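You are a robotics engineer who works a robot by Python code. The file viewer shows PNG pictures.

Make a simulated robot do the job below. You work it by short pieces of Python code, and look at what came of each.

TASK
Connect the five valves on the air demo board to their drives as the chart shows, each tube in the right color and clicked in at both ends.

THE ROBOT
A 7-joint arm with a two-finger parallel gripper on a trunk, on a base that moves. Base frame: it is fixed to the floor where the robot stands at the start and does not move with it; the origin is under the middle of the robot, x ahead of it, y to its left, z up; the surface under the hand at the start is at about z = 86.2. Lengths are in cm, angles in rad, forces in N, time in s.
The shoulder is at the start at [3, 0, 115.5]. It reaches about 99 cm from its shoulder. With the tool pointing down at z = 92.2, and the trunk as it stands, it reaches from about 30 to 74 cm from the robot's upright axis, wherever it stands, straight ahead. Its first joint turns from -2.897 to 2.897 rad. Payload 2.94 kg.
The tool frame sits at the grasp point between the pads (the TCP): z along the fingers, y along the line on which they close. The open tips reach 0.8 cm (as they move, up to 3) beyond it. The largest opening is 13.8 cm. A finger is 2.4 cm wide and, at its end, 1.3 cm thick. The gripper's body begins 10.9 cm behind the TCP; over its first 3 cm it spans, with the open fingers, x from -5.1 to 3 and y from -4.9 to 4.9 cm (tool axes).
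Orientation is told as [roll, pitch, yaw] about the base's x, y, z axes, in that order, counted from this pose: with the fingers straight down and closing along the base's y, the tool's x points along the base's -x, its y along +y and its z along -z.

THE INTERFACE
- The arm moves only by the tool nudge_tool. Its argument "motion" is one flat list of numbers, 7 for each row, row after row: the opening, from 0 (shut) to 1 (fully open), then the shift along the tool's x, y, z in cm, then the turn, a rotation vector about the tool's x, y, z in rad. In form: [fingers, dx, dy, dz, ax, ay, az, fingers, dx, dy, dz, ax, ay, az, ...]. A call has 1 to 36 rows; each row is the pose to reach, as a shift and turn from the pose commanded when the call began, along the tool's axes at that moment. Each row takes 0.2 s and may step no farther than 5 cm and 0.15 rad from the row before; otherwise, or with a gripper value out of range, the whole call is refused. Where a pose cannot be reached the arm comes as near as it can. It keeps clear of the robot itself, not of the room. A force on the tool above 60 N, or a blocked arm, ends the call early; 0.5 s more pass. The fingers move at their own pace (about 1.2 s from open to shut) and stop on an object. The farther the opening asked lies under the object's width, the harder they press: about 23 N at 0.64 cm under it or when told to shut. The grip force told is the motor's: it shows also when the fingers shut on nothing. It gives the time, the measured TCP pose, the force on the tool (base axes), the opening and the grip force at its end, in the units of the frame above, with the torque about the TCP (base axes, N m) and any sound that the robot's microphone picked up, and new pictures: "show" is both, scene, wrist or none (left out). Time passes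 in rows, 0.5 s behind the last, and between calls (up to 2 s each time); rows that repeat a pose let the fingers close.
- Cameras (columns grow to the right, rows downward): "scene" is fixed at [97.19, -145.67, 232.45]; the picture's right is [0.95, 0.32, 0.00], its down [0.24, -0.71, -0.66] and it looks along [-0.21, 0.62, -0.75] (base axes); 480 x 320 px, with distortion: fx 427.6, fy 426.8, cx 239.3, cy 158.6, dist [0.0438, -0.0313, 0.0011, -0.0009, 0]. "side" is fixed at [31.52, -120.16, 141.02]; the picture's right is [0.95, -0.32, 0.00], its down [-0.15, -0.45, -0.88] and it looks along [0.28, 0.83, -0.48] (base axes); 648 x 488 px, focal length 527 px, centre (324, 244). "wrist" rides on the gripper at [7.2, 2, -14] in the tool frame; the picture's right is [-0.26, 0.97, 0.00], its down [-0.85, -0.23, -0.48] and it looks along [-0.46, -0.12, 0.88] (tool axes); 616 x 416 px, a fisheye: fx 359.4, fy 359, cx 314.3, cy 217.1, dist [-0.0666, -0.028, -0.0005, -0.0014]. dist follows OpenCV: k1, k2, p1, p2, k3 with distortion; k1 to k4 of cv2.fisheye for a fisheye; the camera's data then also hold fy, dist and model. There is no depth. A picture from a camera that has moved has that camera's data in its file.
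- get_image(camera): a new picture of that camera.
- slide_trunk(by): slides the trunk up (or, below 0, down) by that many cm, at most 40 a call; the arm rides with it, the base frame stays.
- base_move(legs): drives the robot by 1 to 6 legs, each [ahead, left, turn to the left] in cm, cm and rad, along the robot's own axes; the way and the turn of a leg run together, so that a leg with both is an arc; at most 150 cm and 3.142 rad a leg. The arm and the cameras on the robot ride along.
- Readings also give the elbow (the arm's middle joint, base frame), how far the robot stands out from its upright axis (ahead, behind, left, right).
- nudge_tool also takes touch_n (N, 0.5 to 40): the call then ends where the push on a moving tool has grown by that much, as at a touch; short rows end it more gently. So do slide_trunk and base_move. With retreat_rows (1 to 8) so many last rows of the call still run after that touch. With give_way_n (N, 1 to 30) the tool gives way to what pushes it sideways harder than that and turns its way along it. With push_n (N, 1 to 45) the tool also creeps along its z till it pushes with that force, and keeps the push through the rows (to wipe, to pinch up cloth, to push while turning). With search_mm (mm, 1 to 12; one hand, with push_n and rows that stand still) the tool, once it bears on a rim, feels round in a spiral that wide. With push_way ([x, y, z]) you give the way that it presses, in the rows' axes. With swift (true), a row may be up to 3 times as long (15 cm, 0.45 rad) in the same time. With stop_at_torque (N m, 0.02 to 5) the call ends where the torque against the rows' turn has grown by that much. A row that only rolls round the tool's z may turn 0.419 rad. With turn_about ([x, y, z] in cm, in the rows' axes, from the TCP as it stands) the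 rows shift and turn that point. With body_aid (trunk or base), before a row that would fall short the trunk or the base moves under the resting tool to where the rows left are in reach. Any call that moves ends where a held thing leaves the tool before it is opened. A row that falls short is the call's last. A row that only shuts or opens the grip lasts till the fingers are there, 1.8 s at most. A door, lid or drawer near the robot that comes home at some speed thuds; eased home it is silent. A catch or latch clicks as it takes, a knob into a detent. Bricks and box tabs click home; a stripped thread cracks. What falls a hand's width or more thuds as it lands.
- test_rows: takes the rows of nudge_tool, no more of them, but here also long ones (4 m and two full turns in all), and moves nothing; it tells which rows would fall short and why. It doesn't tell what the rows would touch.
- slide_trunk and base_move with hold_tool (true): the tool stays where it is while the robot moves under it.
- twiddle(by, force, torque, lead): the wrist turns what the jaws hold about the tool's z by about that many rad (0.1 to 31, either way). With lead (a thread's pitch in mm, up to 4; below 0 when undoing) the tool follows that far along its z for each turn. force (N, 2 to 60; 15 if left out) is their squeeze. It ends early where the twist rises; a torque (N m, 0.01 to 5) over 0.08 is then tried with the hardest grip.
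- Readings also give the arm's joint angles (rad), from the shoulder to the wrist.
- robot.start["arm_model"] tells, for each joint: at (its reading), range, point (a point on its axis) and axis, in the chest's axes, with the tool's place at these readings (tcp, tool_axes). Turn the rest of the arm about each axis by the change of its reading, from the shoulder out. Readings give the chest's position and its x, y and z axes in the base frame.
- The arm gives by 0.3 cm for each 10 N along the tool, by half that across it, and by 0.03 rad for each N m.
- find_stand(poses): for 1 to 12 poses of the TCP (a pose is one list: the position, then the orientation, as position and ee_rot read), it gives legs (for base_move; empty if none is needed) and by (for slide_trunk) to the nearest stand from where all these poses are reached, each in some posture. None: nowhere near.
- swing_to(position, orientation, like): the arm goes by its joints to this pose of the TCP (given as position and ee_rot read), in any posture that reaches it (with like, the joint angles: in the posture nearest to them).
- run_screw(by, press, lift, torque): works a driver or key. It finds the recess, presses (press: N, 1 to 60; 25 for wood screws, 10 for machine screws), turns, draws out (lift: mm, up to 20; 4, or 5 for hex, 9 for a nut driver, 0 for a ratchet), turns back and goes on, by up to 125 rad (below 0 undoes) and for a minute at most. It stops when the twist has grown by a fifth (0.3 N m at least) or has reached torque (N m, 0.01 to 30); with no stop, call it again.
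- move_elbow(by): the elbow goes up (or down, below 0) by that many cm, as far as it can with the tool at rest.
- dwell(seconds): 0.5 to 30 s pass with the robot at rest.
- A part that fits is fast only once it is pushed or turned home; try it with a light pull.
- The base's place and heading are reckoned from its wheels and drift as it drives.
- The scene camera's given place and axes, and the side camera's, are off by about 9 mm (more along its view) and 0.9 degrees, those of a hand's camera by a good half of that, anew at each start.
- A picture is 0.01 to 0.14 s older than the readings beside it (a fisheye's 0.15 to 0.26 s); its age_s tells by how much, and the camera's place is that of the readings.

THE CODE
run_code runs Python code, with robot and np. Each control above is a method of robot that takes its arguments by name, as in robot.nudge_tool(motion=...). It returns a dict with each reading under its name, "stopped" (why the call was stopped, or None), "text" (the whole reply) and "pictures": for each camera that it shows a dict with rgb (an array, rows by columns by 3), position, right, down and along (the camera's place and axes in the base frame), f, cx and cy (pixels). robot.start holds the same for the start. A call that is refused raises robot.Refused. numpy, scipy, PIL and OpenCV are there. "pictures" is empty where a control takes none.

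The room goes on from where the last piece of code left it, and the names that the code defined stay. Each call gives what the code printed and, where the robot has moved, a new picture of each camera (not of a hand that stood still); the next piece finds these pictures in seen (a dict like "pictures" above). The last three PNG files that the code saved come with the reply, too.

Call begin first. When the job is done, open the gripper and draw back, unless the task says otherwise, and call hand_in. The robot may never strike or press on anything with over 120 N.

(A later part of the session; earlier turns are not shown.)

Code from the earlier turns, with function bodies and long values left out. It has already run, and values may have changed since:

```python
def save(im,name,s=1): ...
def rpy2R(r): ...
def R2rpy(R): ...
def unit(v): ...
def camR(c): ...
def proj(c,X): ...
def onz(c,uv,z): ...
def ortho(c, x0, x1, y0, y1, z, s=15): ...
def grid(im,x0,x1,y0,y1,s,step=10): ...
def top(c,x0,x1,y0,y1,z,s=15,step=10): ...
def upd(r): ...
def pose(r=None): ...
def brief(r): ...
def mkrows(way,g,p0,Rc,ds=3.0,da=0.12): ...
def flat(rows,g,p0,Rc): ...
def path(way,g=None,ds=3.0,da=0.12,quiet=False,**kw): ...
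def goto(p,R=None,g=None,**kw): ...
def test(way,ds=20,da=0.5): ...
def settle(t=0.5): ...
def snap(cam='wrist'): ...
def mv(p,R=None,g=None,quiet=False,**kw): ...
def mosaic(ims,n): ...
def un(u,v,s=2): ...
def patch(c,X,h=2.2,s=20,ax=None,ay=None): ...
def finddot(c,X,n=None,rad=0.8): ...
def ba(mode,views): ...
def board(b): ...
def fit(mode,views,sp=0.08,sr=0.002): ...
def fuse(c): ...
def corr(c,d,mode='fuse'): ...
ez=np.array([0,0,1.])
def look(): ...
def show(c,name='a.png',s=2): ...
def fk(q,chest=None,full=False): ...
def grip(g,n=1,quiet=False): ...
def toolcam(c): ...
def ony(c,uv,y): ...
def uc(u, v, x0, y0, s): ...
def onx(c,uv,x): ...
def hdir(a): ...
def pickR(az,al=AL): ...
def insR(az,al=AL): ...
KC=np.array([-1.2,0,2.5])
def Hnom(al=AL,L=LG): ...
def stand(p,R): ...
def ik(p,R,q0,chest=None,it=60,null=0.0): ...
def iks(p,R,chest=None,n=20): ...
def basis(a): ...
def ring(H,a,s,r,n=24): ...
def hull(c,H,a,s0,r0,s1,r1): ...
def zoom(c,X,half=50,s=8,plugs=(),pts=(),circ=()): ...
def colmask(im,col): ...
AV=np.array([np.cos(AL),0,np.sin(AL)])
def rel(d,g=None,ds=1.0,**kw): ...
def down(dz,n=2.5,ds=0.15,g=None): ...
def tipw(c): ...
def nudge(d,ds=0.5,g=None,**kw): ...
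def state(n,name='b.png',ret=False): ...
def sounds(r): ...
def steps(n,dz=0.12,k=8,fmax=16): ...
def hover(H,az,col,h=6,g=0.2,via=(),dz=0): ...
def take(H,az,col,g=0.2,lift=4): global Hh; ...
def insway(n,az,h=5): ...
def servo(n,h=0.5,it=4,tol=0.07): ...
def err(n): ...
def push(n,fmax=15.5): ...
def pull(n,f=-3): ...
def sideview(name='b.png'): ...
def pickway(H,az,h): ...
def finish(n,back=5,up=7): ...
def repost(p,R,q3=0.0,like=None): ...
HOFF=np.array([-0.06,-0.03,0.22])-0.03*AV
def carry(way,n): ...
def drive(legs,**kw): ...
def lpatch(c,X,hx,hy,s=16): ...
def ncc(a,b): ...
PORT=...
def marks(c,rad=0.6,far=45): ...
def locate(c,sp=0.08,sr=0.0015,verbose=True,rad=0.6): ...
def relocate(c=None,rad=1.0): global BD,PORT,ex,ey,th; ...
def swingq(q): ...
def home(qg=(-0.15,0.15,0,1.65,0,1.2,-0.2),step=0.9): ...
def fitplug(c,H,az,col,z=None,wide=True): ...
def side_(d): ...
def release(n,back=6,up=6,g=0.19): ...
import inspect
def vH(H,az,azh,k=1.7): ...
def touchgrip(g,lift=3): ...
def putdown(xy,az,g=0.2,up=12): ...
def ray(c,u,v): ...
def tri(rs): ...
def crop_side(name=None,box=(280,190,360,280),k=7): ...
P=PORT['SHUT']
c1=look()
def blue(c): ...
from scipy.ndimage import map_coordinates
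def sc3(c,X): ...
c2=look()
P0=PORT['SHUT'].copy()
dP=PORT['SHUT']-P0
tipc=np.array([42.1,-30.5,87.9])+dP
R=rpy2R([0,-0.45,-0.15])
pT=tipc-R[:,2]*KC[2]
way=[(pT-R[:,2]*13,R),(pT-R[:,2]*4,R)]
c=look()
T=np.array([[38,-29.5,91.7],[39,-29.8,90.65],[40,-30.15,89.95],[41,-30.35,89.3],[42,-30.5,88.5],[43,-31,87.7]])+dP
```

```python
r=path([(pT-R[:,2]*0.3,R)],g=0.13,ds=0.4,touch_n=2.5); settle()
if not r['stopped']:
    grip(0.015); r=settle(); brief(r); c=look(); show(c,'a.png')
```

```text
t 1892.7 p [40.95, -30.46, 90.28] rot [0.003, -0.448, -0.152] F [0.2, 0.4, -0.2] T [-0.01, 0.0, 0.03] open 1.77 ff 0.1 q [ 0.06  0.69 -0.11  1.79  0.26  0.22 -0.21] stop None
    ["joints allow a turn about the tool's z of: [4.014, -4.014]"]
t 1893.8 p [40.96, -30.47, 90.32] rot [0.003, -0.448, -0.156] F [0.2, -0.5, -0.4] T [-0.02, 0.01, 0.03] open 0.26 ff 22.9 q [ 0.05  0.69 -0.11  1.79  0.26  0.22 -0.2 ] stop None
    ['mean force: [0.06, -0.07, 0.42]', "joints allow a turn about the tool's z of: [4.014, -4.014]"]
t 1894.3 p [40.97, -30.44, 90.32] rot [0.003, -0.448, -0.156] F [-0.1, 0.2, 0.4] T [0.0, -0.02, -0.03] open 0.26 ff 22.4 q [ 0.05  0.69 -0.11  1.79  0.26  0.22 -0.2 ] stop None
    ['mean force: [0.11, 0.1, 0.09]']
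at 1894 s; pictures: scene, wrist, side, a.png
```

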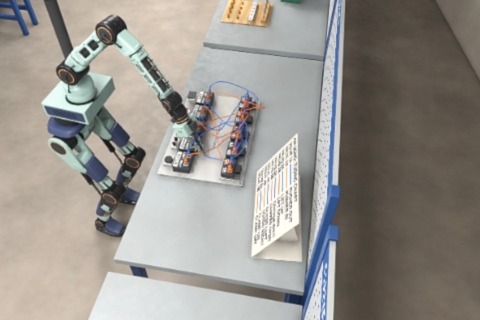

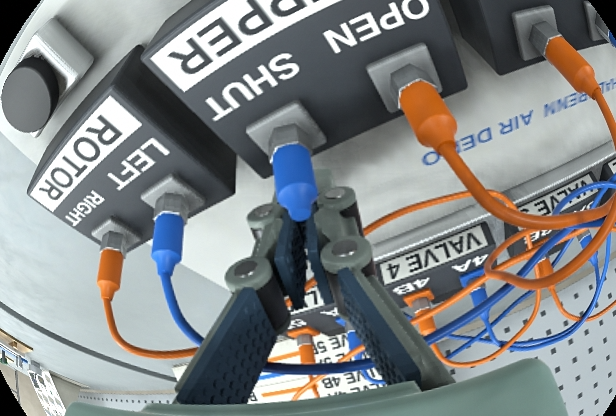

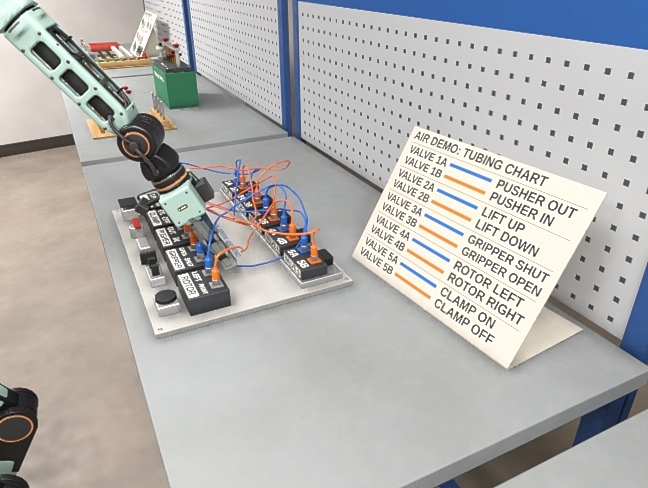

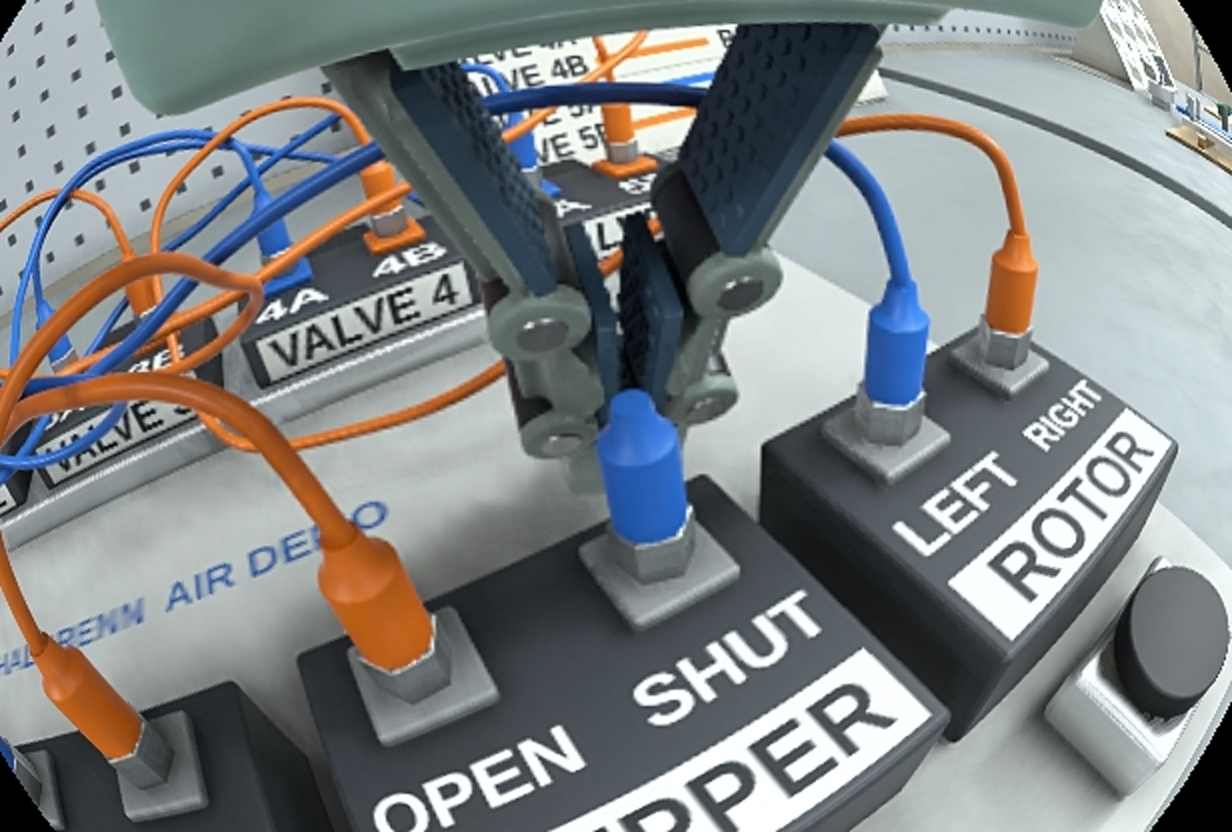

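```python
Gt=np.array([1.15,0.1,0.1]); p0,R0=pose(); G=p0+R0@Gt; J=PORT['SHUT']+[0,0,3.1]; v=G-J; r0=np.linalg.norm(v); ph0=np.arcsin(v[2]/r0); azv=np.arctan2(v[1],v[0]); print(r0,ph0,azv)
def arcpose(s):
    ph=ph0+(0.8-ph0)*s; rr=r0-0.45*min(1,s*3); Rr=rpy2R([0,-0.45-0.72*s,-0.155])
    return J+rr*(np.cos(ph)*hdir(azv)+np.sin(ph)*ez)-Rr@Gt,Rr
print(test([arcpose(s) for s in np.linspace(0.1,1,10)]))
ims=[]
for s0,s1 in [(0,0.35),(0.35,0.7),(0.7,1.0)]:
    r=path([arcpose(s) for s in np.linspace(s0,s1,8)[1:]],ds=0.4,da=0.04,touch_n=3); st=r['stopped']; r=settle(); ims.append(crop_side(box=(175,215,255,295),k=6))
    if st: break
save(np.hstack(ims),'b.png'); c=look(); show(c,'a.png')
```

```text
5.151693961911547 -0.7742425732271843 -0.23621524913245306
every row is in reach
t 1896.8 p [42.46, -30.64, 93.01] rot [0.051, -0.702, -0.178] F [-0.8, 0.7, -0.2] T [0.02, 0.01, 0.01] open 0.26 ff 22.8 q [ 0.27  0.64  0.14  1.95  0.23 -0.15 -0.26] stop None
    ["joints allow a turn about the tool's z of: [5.236, -5.411]"]
t 1899.8 p [42.22, -30.7, 96.41] rot [0.061, -0.953, -0.173] F [-1.1, 1.2, -1.4] T [0.02, -0.01, 0.0] open 0.26 ff 23.1 q [ 0.4   0.61  0.27  2.13  0.08 -0.53 -0.18] stop None
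    ["joints allow a turn about the tool's z of: [5.236, -5.236]"]
t 1902.9 p [40.19, -30.72, 98.79] rot [0.061, -1.176, -0.168] F [-1.2, -0.9, -2.7] T [0.05, -0.04, 0.02] open 0.26 ff 23.0 q [ 0.44  0.64  0.3   2.27 -0.01 -0.92 -0.16] stop None
    ["joints allow a turn about the tool's z of: [5.061, -5.061]"]
at 1903 s; pictures: scene, wrist, side, b.png, a.png
```

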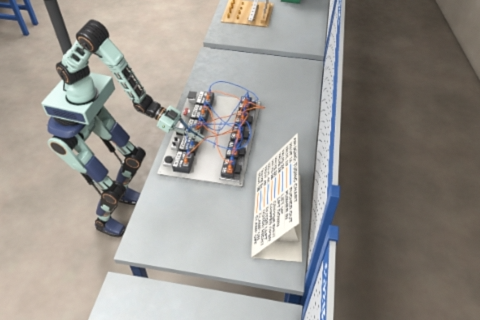

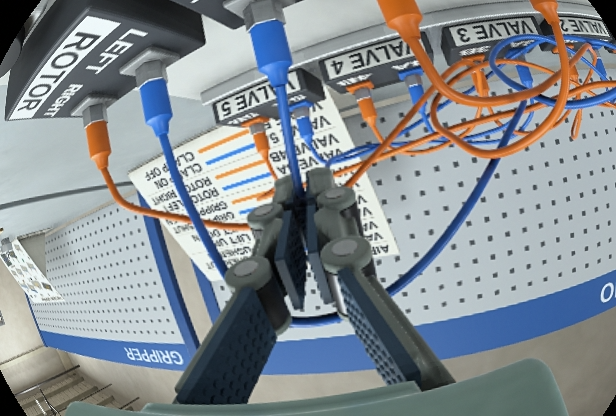

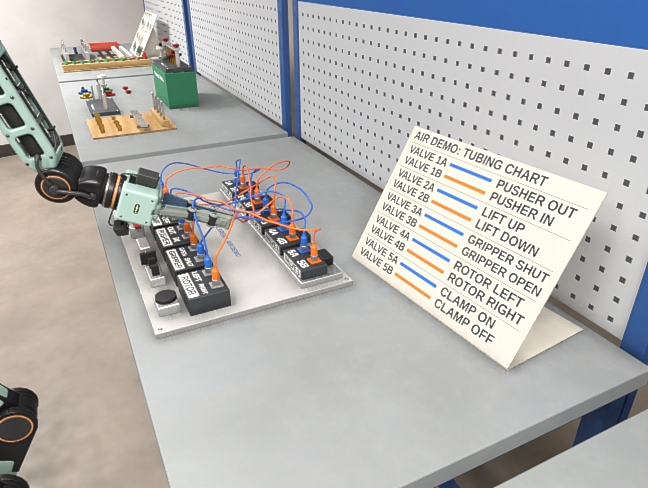

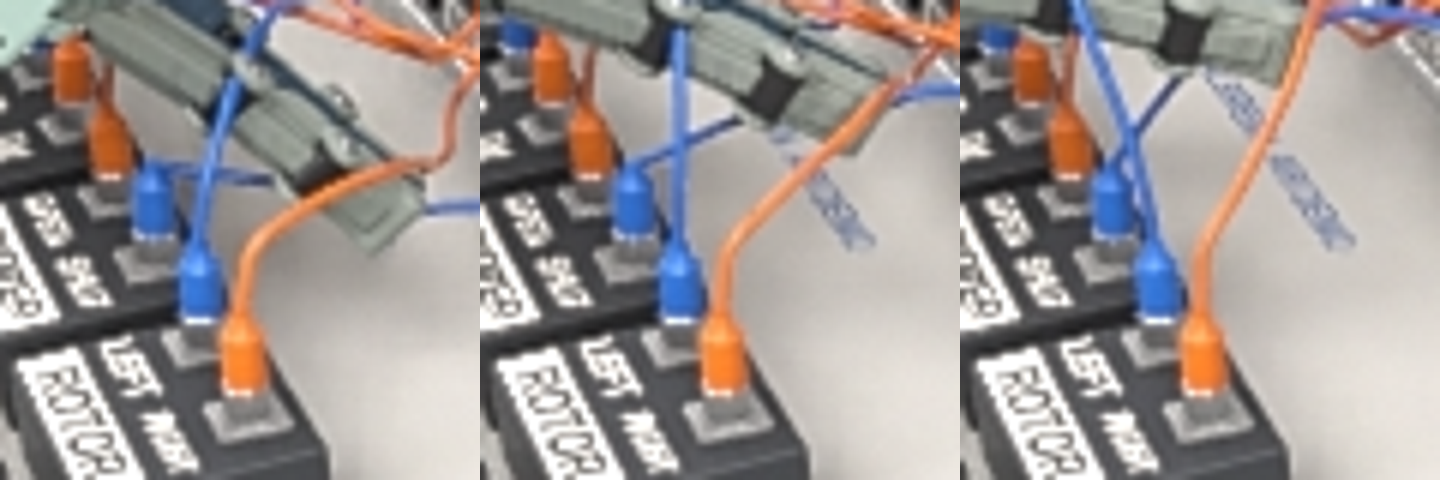

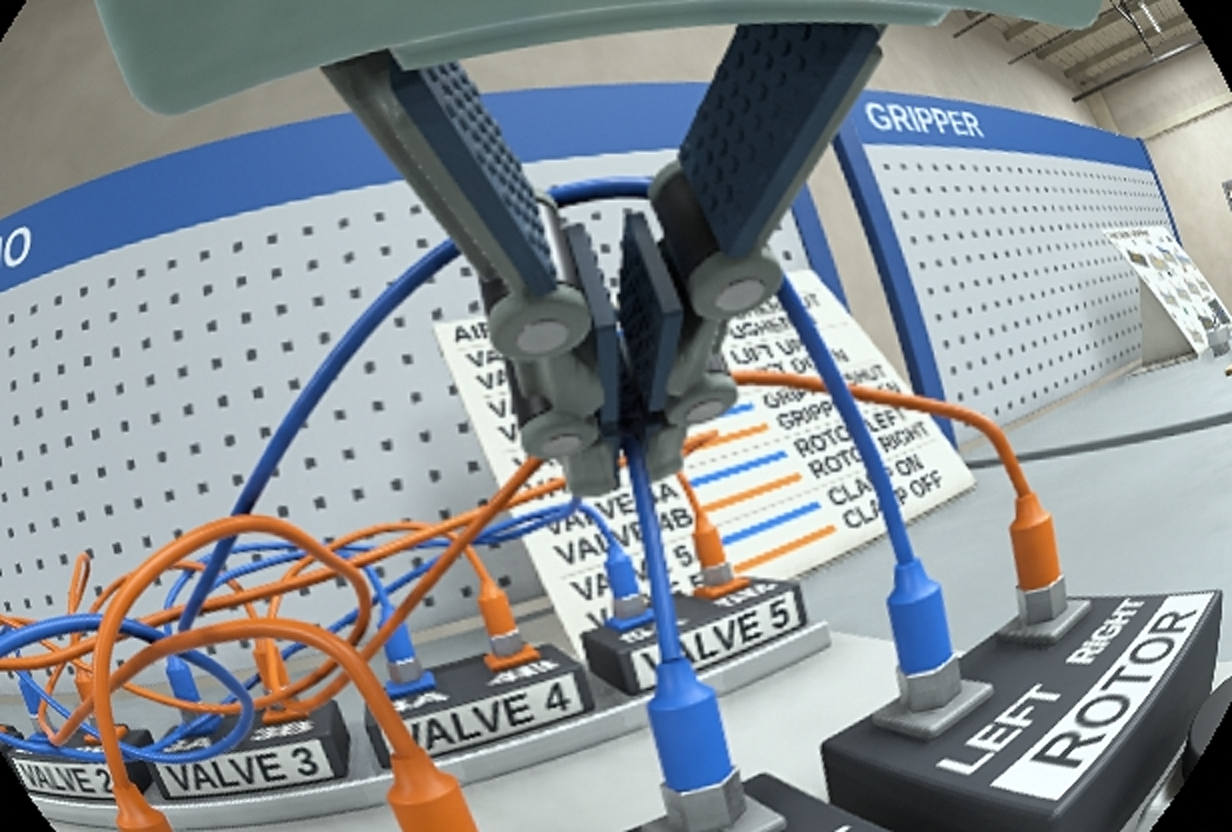

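```python
p0,R0=pose(); r=path([(p0+[-1.2,0,0.1],R0)],ds=0.3,touch_n=3); r=settle(); brief(r)
ims=[crop_side(box=(175,215,255,295),k=6)]
grip(0.12,quiet=True); settle(); ims.append(crop_side(box=(175,215,255,295),k=6))
p0,R0=pose(); R1=rpy2R([0,-0.8,-0.155])
way=[(p0+[-2,0,0.8],rpy2R([0,-1.0,-0.155])),(p0+[-7,0.5,4],R1),(p0+[-9,1,10],rpy2R([0,-0.6,-0.1]))]
print(test(way)); r=path(way,ds=0.6,da=0.05,touch_n=3); settle(); ims.append(crop_side(box=(175,215,255,295),k=6))
save(np.hstack(ims),'a.png'); sideview()
```

```text
t 1905.5 p [40.37, -30.48, 99.57] rot [-0.084, -0.465, -0.047] F [-1.4, 0.6, -2.8] T [-0.02, 0.01, 0.0] open 0.26 ff 22.9 q [-0.17  0.52 -0.37  1.81  0.33  0.38 -0.3 ] stop stopped in row 8: the force on the tool changed by as much as was asked; the commanded pose now lies on the row's line, as far along as the tool got
    ["joints allow a turn about the tool's z of: [4.014, -3.84]", "stopped in row 8: the force on the tool changed by as much as was asked; the commanded pose now lies on the row's line, as far along as the tool got"]
t 1906.0 p [40.31, -30.53, 99.51] rot [-0.084, -0.467, -0.047] F [-1.5, 0.9, -1.1] T [-0.03, -0.01, 0.0] open 0.26 ff 22.6 q [-0.17  0.52 -0.37  1.81  0.33  0.38 -0.3 ] stop None
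    ['mean force: [-0.86, 0.43, -2.06]']
every row is in reach
t 1911.0 p [43.66, -30.67, 101.51] rot [-0.147, -0.944, -0.052] F [0.0, 0.2, -0.2] T [0.02, 0.0, 0.01] open 1.68 ff 0.0 q [ 0.07  0.5  -0.02  2.07  0.34 -0.39 -0.31] stop stopped in row 15: the force on the tool changed by as much as was asked; the commanded pose now lies on the row's line, as far along as the tool got
    ["joints allow a turn about the tool's z of: [5.236, -5.236]", "stopped in row 15: the force on the tool changed by as much as was asked; the commanded pose now lies on the row's line, as far along as the tool got"]
at 1911 s; pictures: scene, wrist, side, a.png, b.png
```

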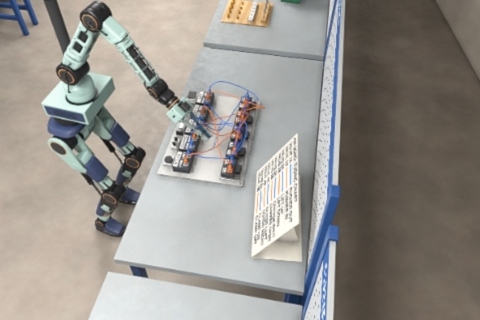

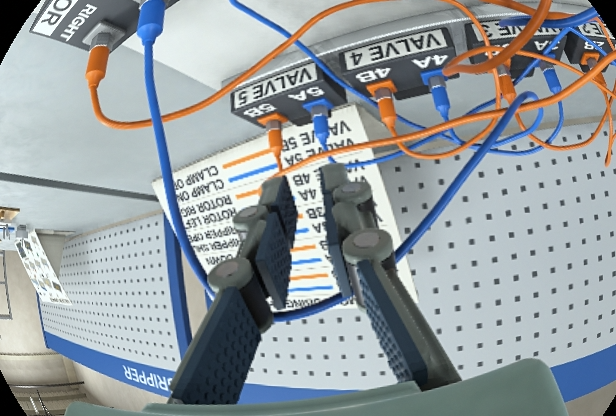

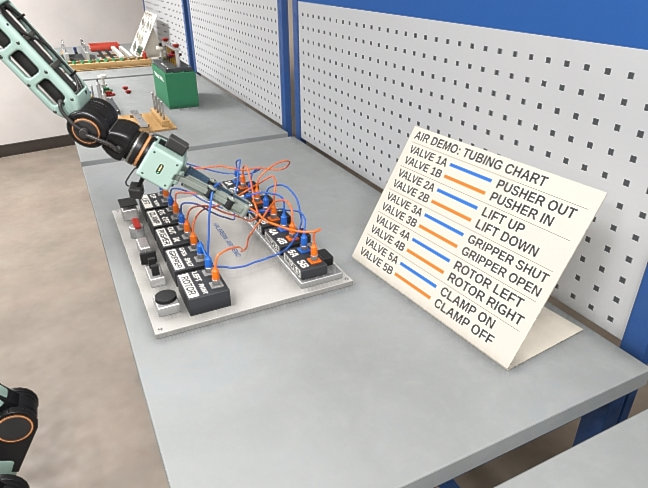

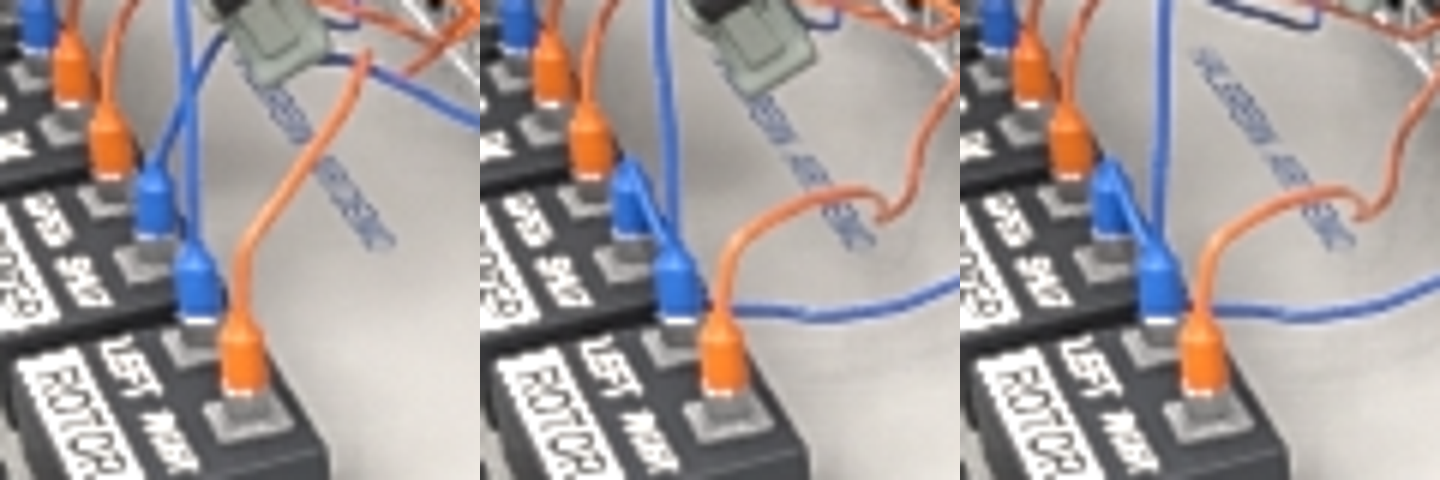

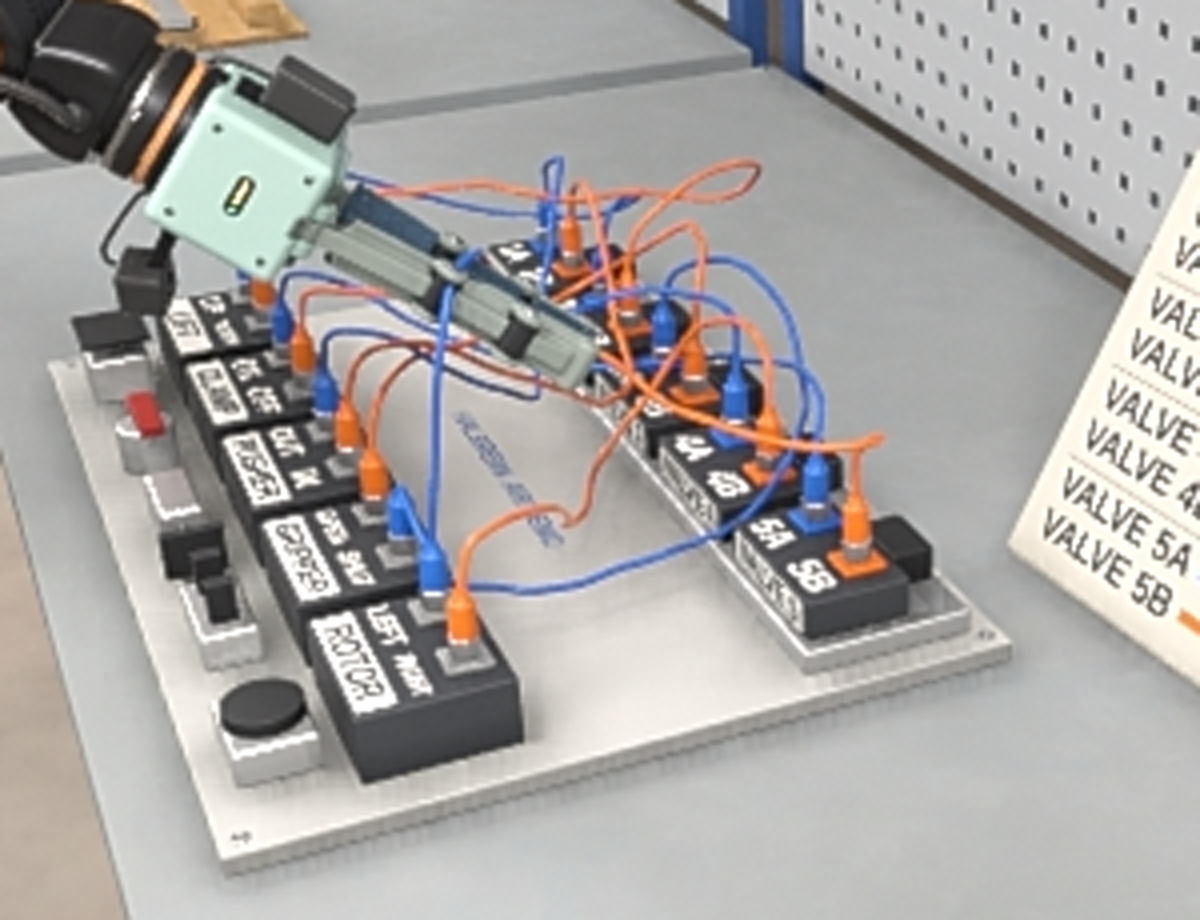

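```python
R0=np.diag([-1.,1.,-1.]); settle()
pc,Rc_=pose(); print(pc,Rc_[:,2])
way=[(pc+[-5,0.3,1.5],Rc_),(pc+[-10,0.6,4],Rc_),(pc+[-12,1,8],rpy2R([0,-0.75,0]))]
print(test(way)); r=path(way,ds=0.6,da=0.05,touch_n=3); settle(); sideview()
```

```text
[ 43.63 -30.68 101.48] [ 0.79 -0.19 -0.58]
every row is in reach
t 1915.0 p [38.41, -30.57, 103.14] rot [-0.149, -0.942, -0.053] F [0.8, -0.4, -2.0] T [0.03, -0.05, 0.0] open 1.68 ff 0.1 q [ 0.08  0.36 -0.02  2.24  0.31 -0.42 -0.29] stop stopped in row 11: the force on the tool changed by as much as was asked; the commanded pose now lies on the row's line, as far along as the tool got
    ["joints allow a turn about the tool's z of: [5.236, -5.236]", "stopped in row 11: the force on the tool changed by as much as was asked; the commanded pose now lies on the row's line, as far along as the tool got"]
at 1916 s; pictures: scene, wrist, side, b.png
```

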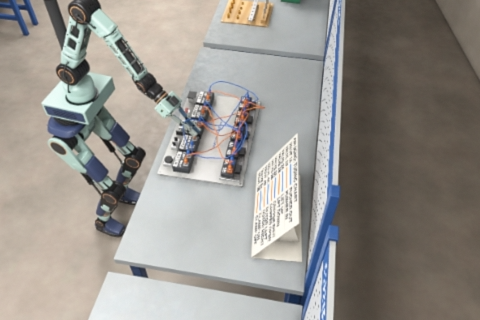

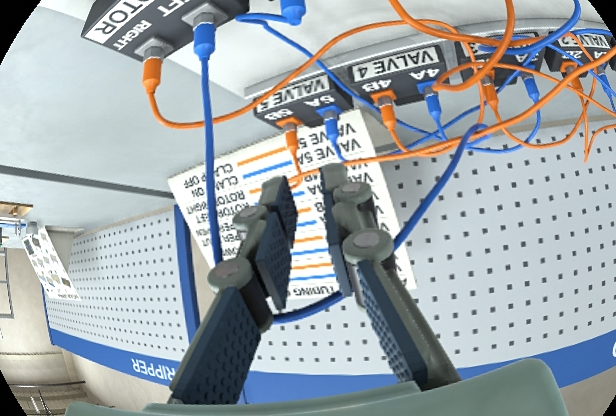

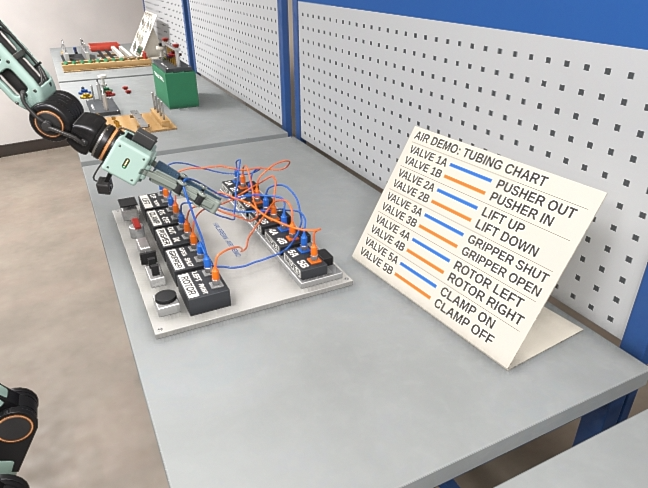

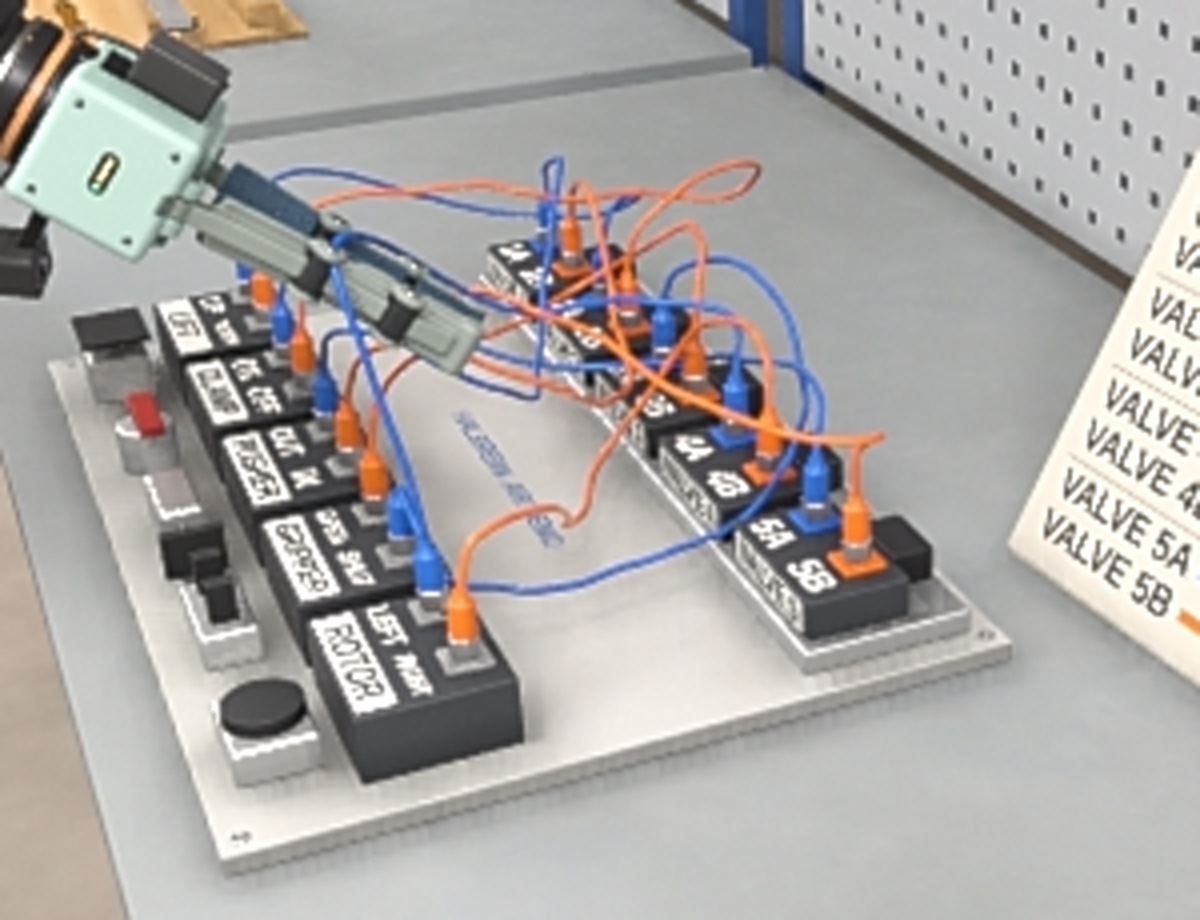

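```python
way=[(np.array([41.5,-30.7,99.]),rpy2R([0,-0.75,-0.1])),(np.array([41.7,-30.6,95.]),rpy2R([0,-0.55,-0.12])),(np.array([41.2,-30.5,93.]),rpy2R([0,-0.45,-0.12]))]
print(test(way)); r=path(way,ds=0.6,da=0.05,touch_n=4); settle(); c=look(); show(c,'a.png'); sideview()
```

```text
every row is in reach
t 1920.5 p [40.98, -30.41, 93.15] rot [-0.001, -0.452, -0.118] F [0.1, -0.3, -0.2] T [-0.01, -0.04, -0.02] open 1.68 ff 0.1 q [ 0.08  0.64 -0.08  1.79  0.18  0.27 -0.17] stop None
    ["joints allow a turn about the tool's z of: [4.014, -4.014]"]
at 1921 s; pictures: scene, wrist, side, a.png, b.png
```

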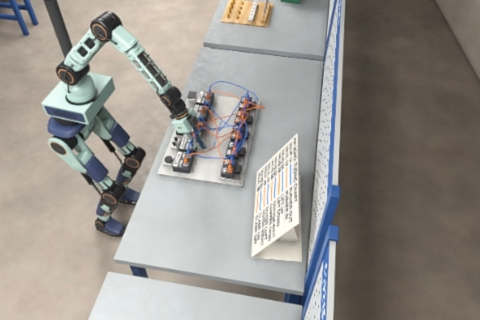

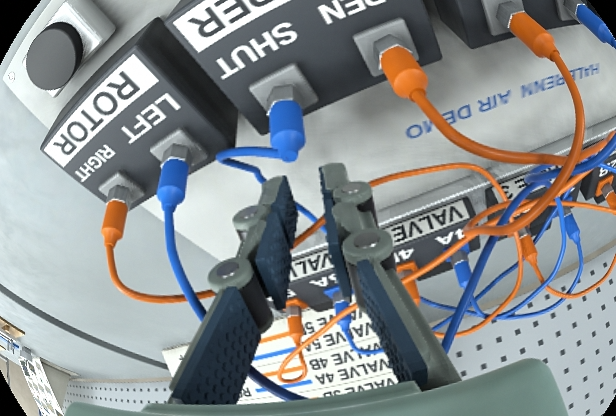

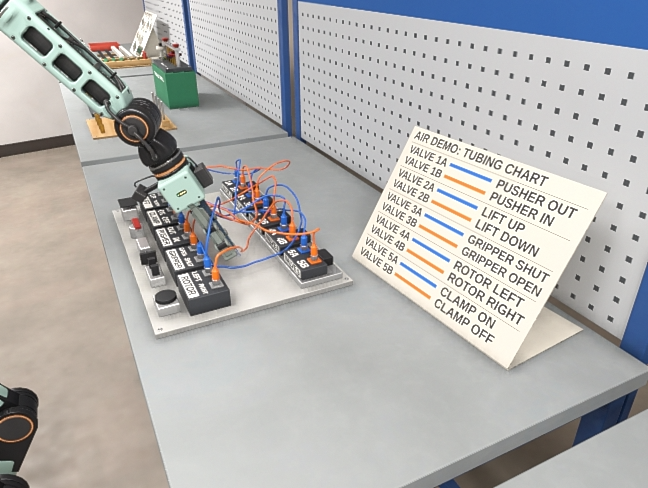

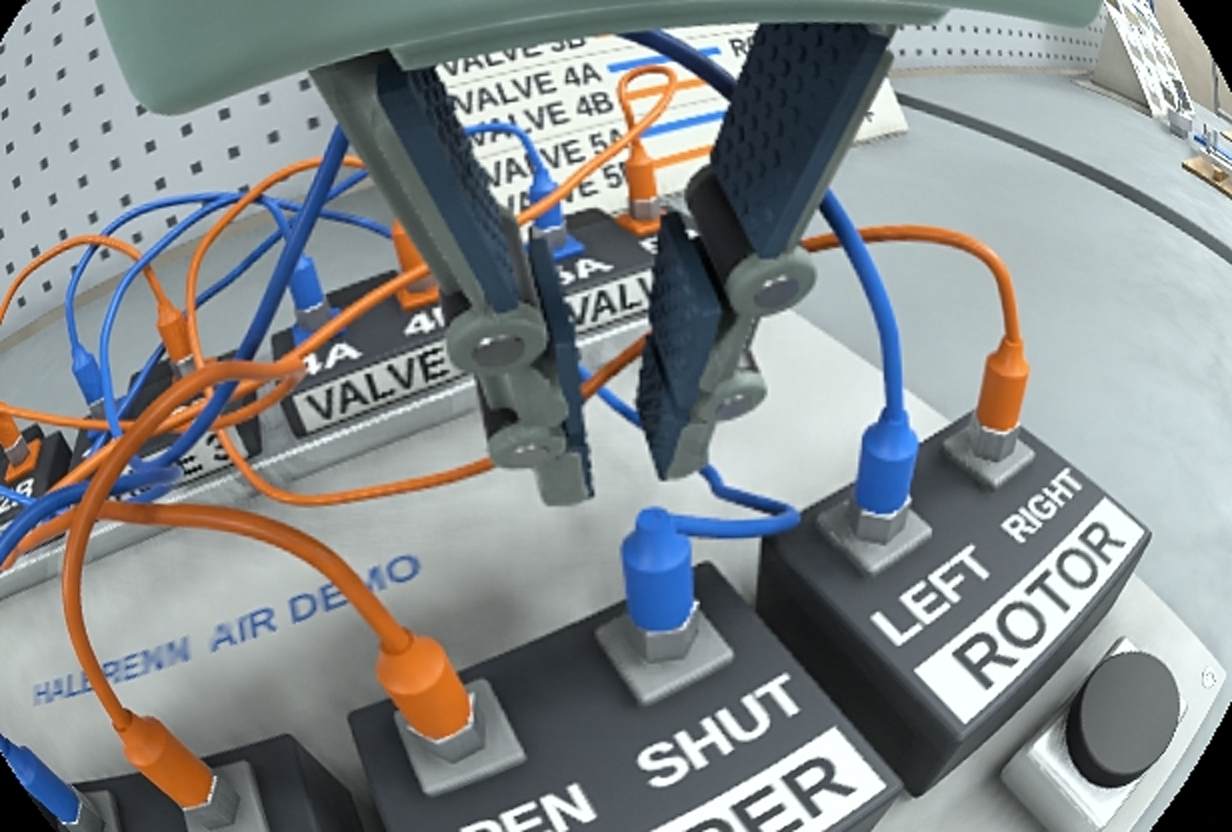

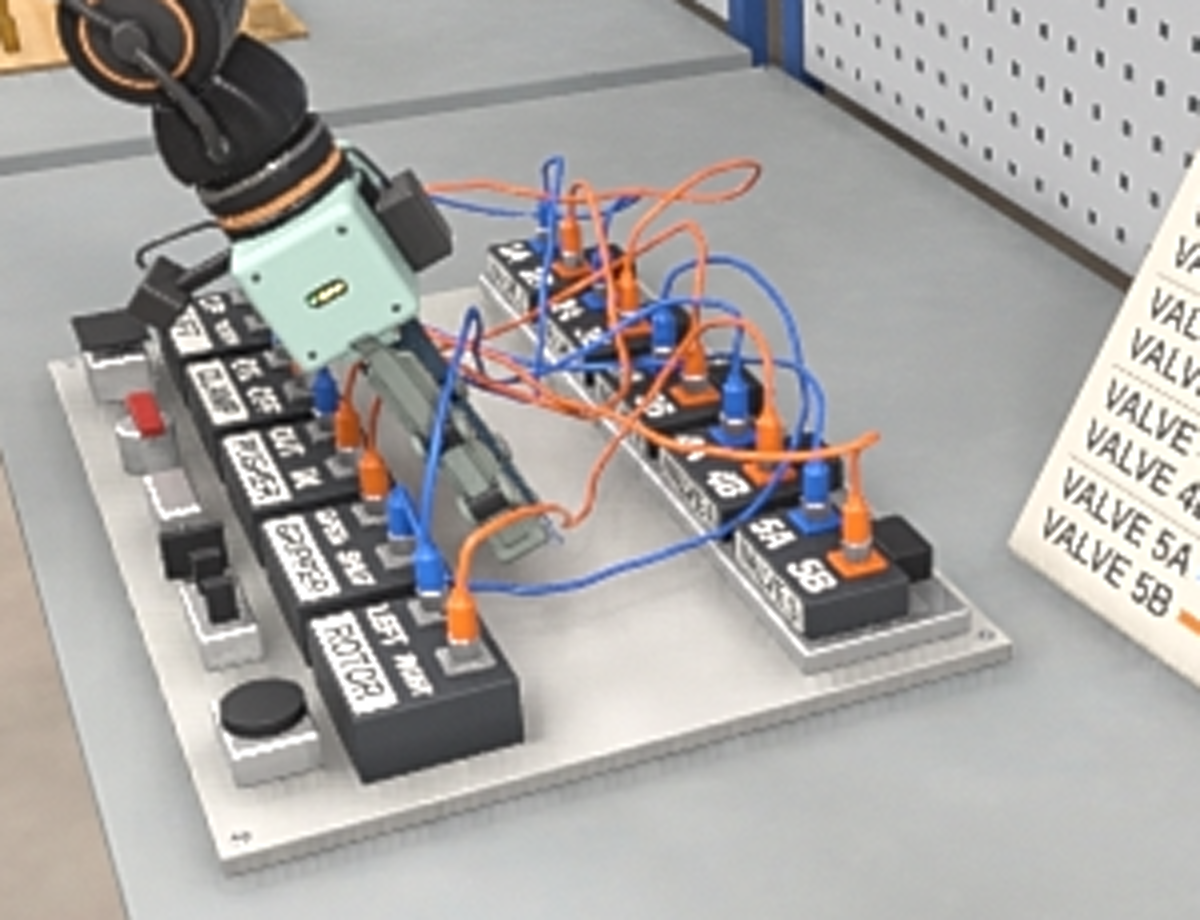

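```python
Rw=rpy2R([0,-0.45,-0.12])
way=[(np.array([38.6,-30.2,97.8]),Rw),(np.array([35.,-30,101.]),Rw),(np.array([31,-30,108.]),Rw)]
print(test(way)); r=path(way,ds=0.6,da=0.05,touch_n=3); settle(); sideview()
save(crop_side(box=(180,230,240,300),k=12),'a.png')
```

```text
every row is in reach
t 1928.6 p [31.41, -29.95, 107.97] rot [-0.005, -0.445, -0.117] F [0.6, 0.4, 0.1] T [0.0, 0.01, -0.01] open 1.68 ff 0.0 q [ 0.01  0.17 -0.17  2.01  0.08  0.52 -0.1 ] stop None
    ["joints allow a turn about the tool's z of: [4.014, -3.84]"]
at 1929 s; pictures: scene, wrist, side, b.png, a.png
```

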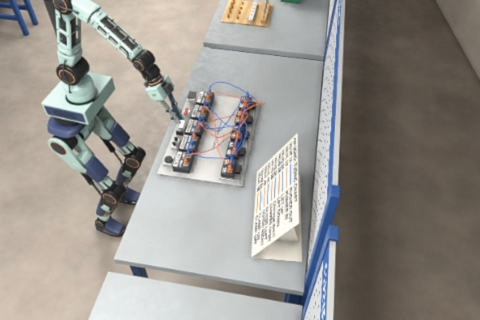

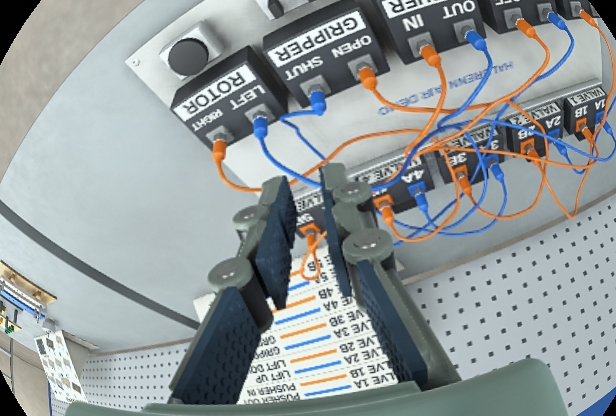

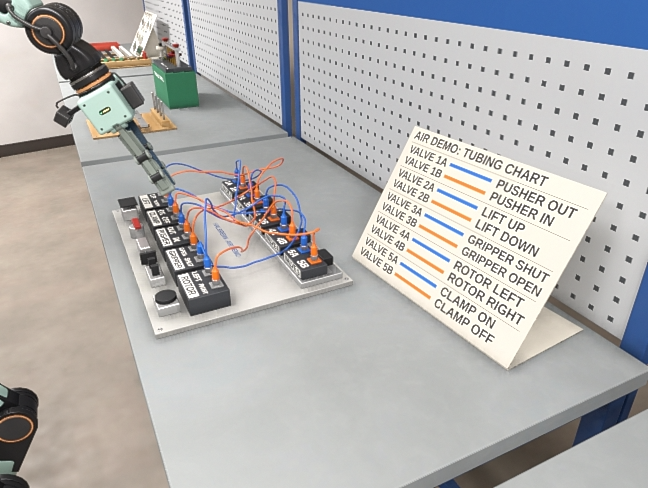

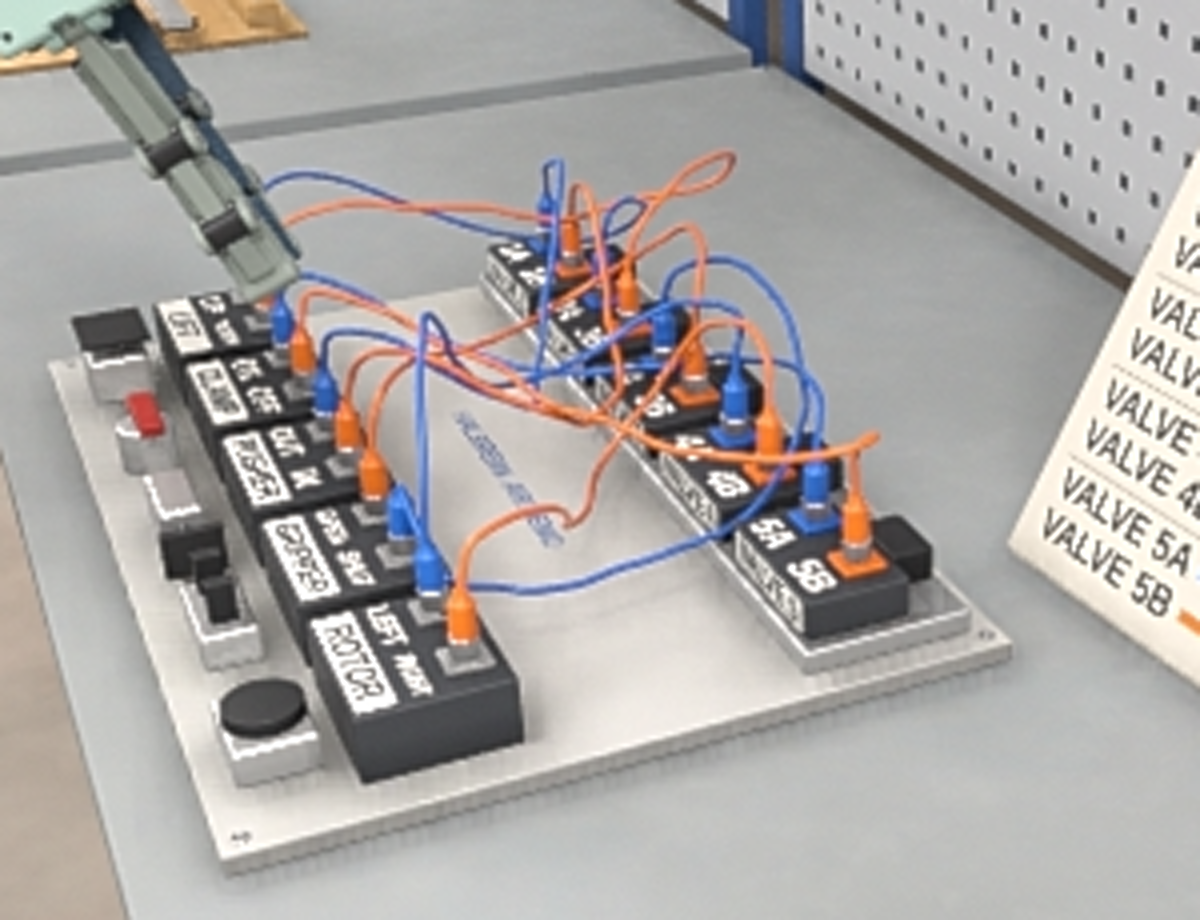

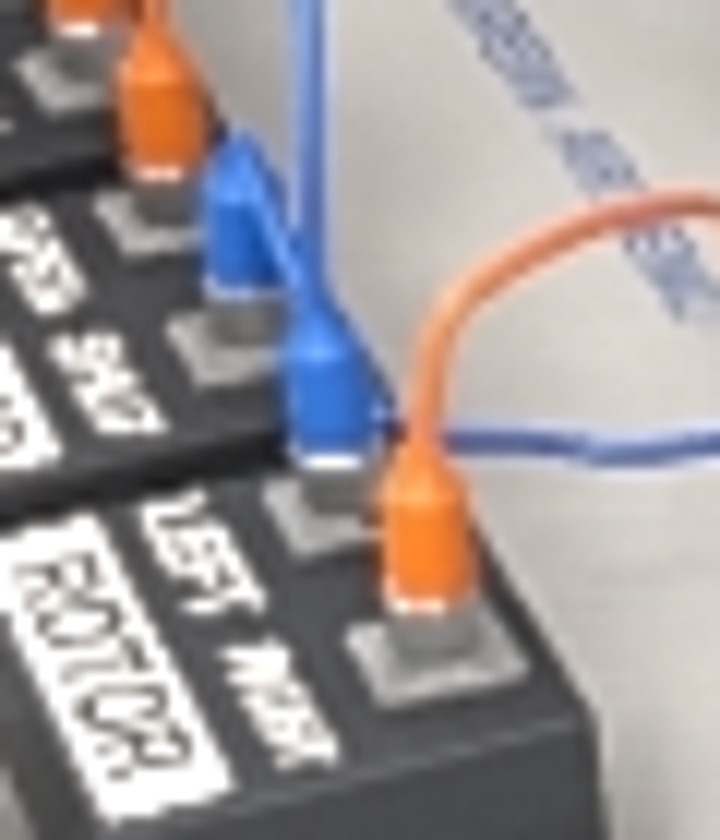

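```python
Hh=Hnom()+0.04*AV+[0,0.05,0]+HOFF; a=0.12
pt,R=insway('LEFT',a,-0.8)
way=[(pt+[-9,-1,11],R),(pt+[-5.5,-0.7,1.5],R)]
print(test(way+[(pt,R)])); r=path(way,g=0.22,ds=1.0,da=0.08,touch_n=3); settle(); c=relocate()
ims=[zoom(c,PORT[n]+[0,0,1.2],plugs=[(PORT[n],-ez)]) for n in ['SHUT','LEFT','RIGHT']]
save(np.hstack(ims),'a.png',0.65)
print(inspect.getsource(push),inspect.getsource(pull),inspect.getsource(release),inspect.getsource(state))
```

```text
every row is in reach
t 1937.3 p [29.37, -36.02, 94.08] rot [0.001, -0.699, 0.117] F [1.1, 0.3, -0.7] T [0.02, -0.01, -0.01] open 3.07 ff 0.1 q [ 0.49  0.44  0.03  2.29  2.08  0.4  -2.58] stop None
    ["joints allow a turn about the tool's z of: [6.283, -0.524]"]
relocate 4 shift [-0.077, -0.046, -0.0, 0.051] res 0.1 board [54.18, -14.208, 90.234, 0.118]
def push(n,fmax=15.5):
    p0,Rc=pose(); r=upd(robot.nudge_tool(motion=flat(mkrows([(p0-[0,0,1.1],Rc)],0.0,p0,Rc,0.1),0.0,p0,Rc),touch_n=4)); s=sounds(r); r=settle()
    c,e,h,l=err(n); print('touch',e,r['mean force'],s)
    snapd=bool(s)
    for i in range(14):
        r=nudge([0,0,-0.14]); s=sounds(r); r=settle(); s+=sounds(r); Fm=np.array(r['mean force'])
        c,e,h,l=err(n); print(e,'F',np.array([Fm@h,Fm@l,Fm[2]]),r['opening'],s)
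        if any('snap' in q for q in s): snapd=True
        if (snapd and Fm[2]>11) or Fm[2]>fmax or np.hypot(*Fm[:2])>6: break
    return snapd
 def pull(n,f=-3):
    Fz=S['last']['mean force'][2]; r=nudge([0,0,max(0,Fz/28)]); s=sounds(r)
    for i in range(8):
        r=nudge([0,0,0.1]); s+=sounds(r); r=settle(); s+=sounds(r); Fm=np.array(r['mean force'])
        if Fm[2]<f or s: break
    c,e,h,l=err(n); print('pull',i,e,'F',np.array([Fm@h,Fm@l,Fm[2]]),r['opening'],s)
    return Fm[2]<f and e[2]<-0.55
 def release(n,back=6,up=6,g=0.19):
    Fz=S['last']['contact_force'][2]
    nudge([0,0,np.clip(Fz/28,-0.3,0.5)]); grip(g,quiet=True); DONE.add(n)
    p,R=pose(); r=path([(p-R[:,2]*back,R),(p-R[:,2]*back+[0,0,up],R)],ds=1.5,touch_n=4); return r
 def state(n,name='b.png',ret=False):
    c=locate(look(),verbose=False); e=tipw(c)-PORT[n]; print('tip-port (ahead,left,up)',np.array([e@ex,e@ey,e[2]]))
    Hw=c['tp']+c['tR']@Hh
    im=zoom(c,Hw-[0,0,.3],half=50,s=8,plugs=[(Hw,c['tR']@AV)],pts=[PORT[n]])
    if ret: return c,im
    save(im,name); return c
at 1938 s; pictures: scene, wrist, side, a.png
```

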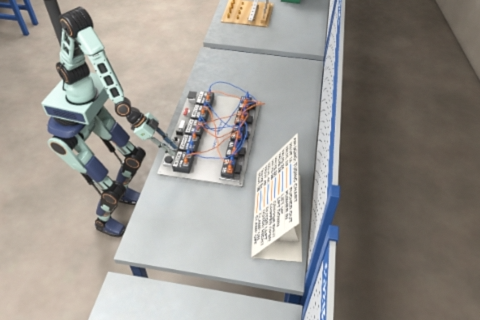

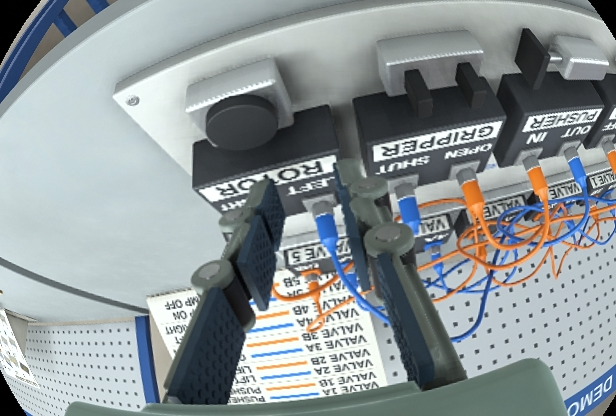

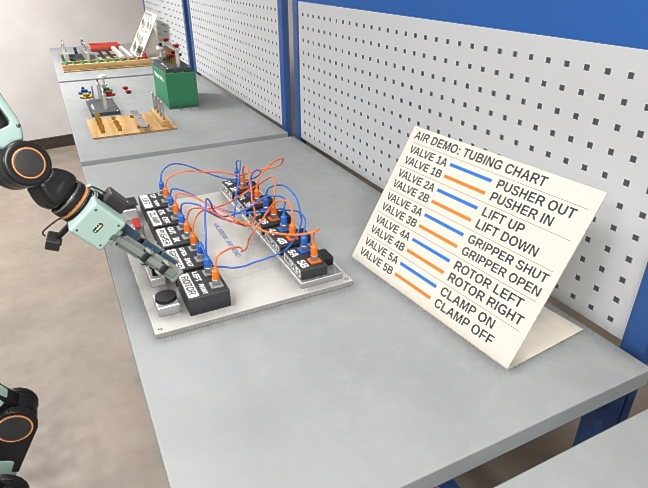

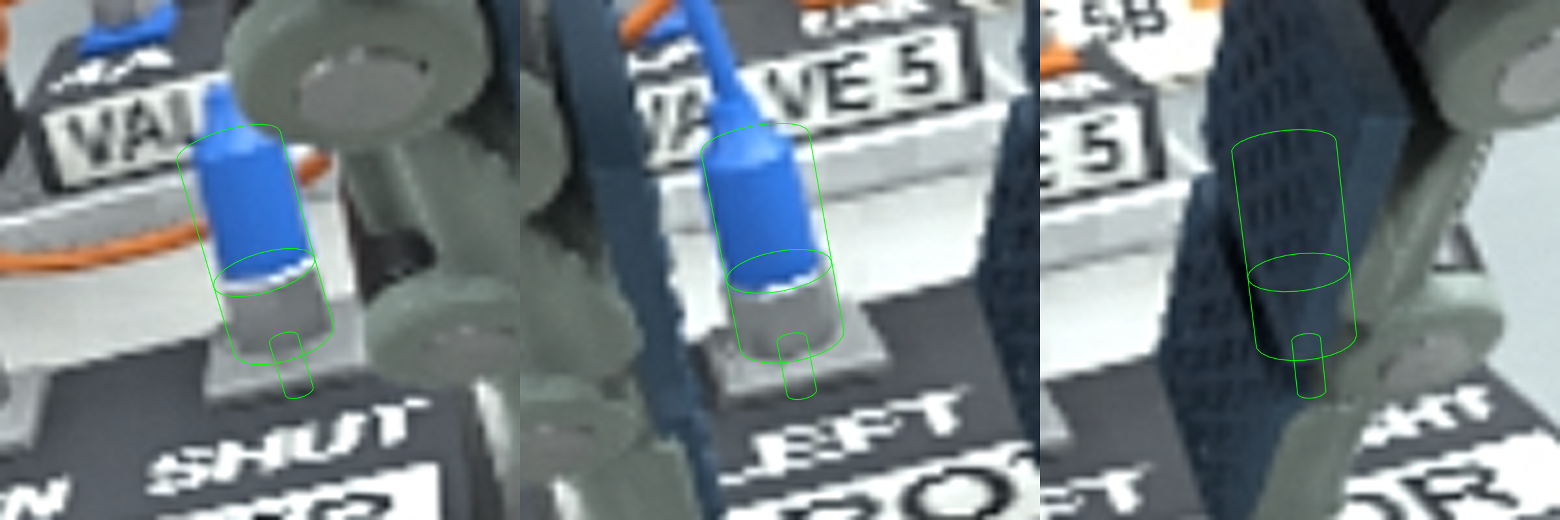

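```python
pt,R=insway('LEFT',a,-0.72)
r=path([(pt+[-2,-0.25,0.4],R),(pt,R)],g=0.2,ds=0.4,touch_n=3); settle()
if not r['stopped']:
    c=state('LEFT','b.png'); grip(0.0,quiet=True); r=settle(); print(r['opening'],r['mean force'],sounds(r))
    if 1.15<r['opening']<1.45:
        for i in range(8):
            r=nudge([0,0,-0.12]); s_=sounds(r); r=settle(); s_+=sounds(r); print(r['mean force'],s_)
            if r['mean force'][2]>12.5 or np.hypot(*r['mean force'][:2])>6: break
        state('LEFT','a.png'); ok=pull('LEFT',f=-4); print('holds',ok)
        if ok: release('LEFT',back=6,up=12)
```

```text
t 1941.5 p [35.03, -35.64, 92.89] rot [0.001, -0.699, 0.116] F [-0.5, -0.7, 0.6] T [-0.02, 0.0, 0.0] open 2.79 ff 0.0 q [ 0.47  0.56  0.08  2.12  2.09  0.32 -2.54] stop None
    ["joints allow a turn about the tool's z of: [6.283, -0.698]"]
tip-port (ahead,left,up) [-0.03 -0.12 -1.53]
2.22 [-1.03, 2.71, 0.06] []
at 1943 s; pictures: scene, wrist, side, b.png
```

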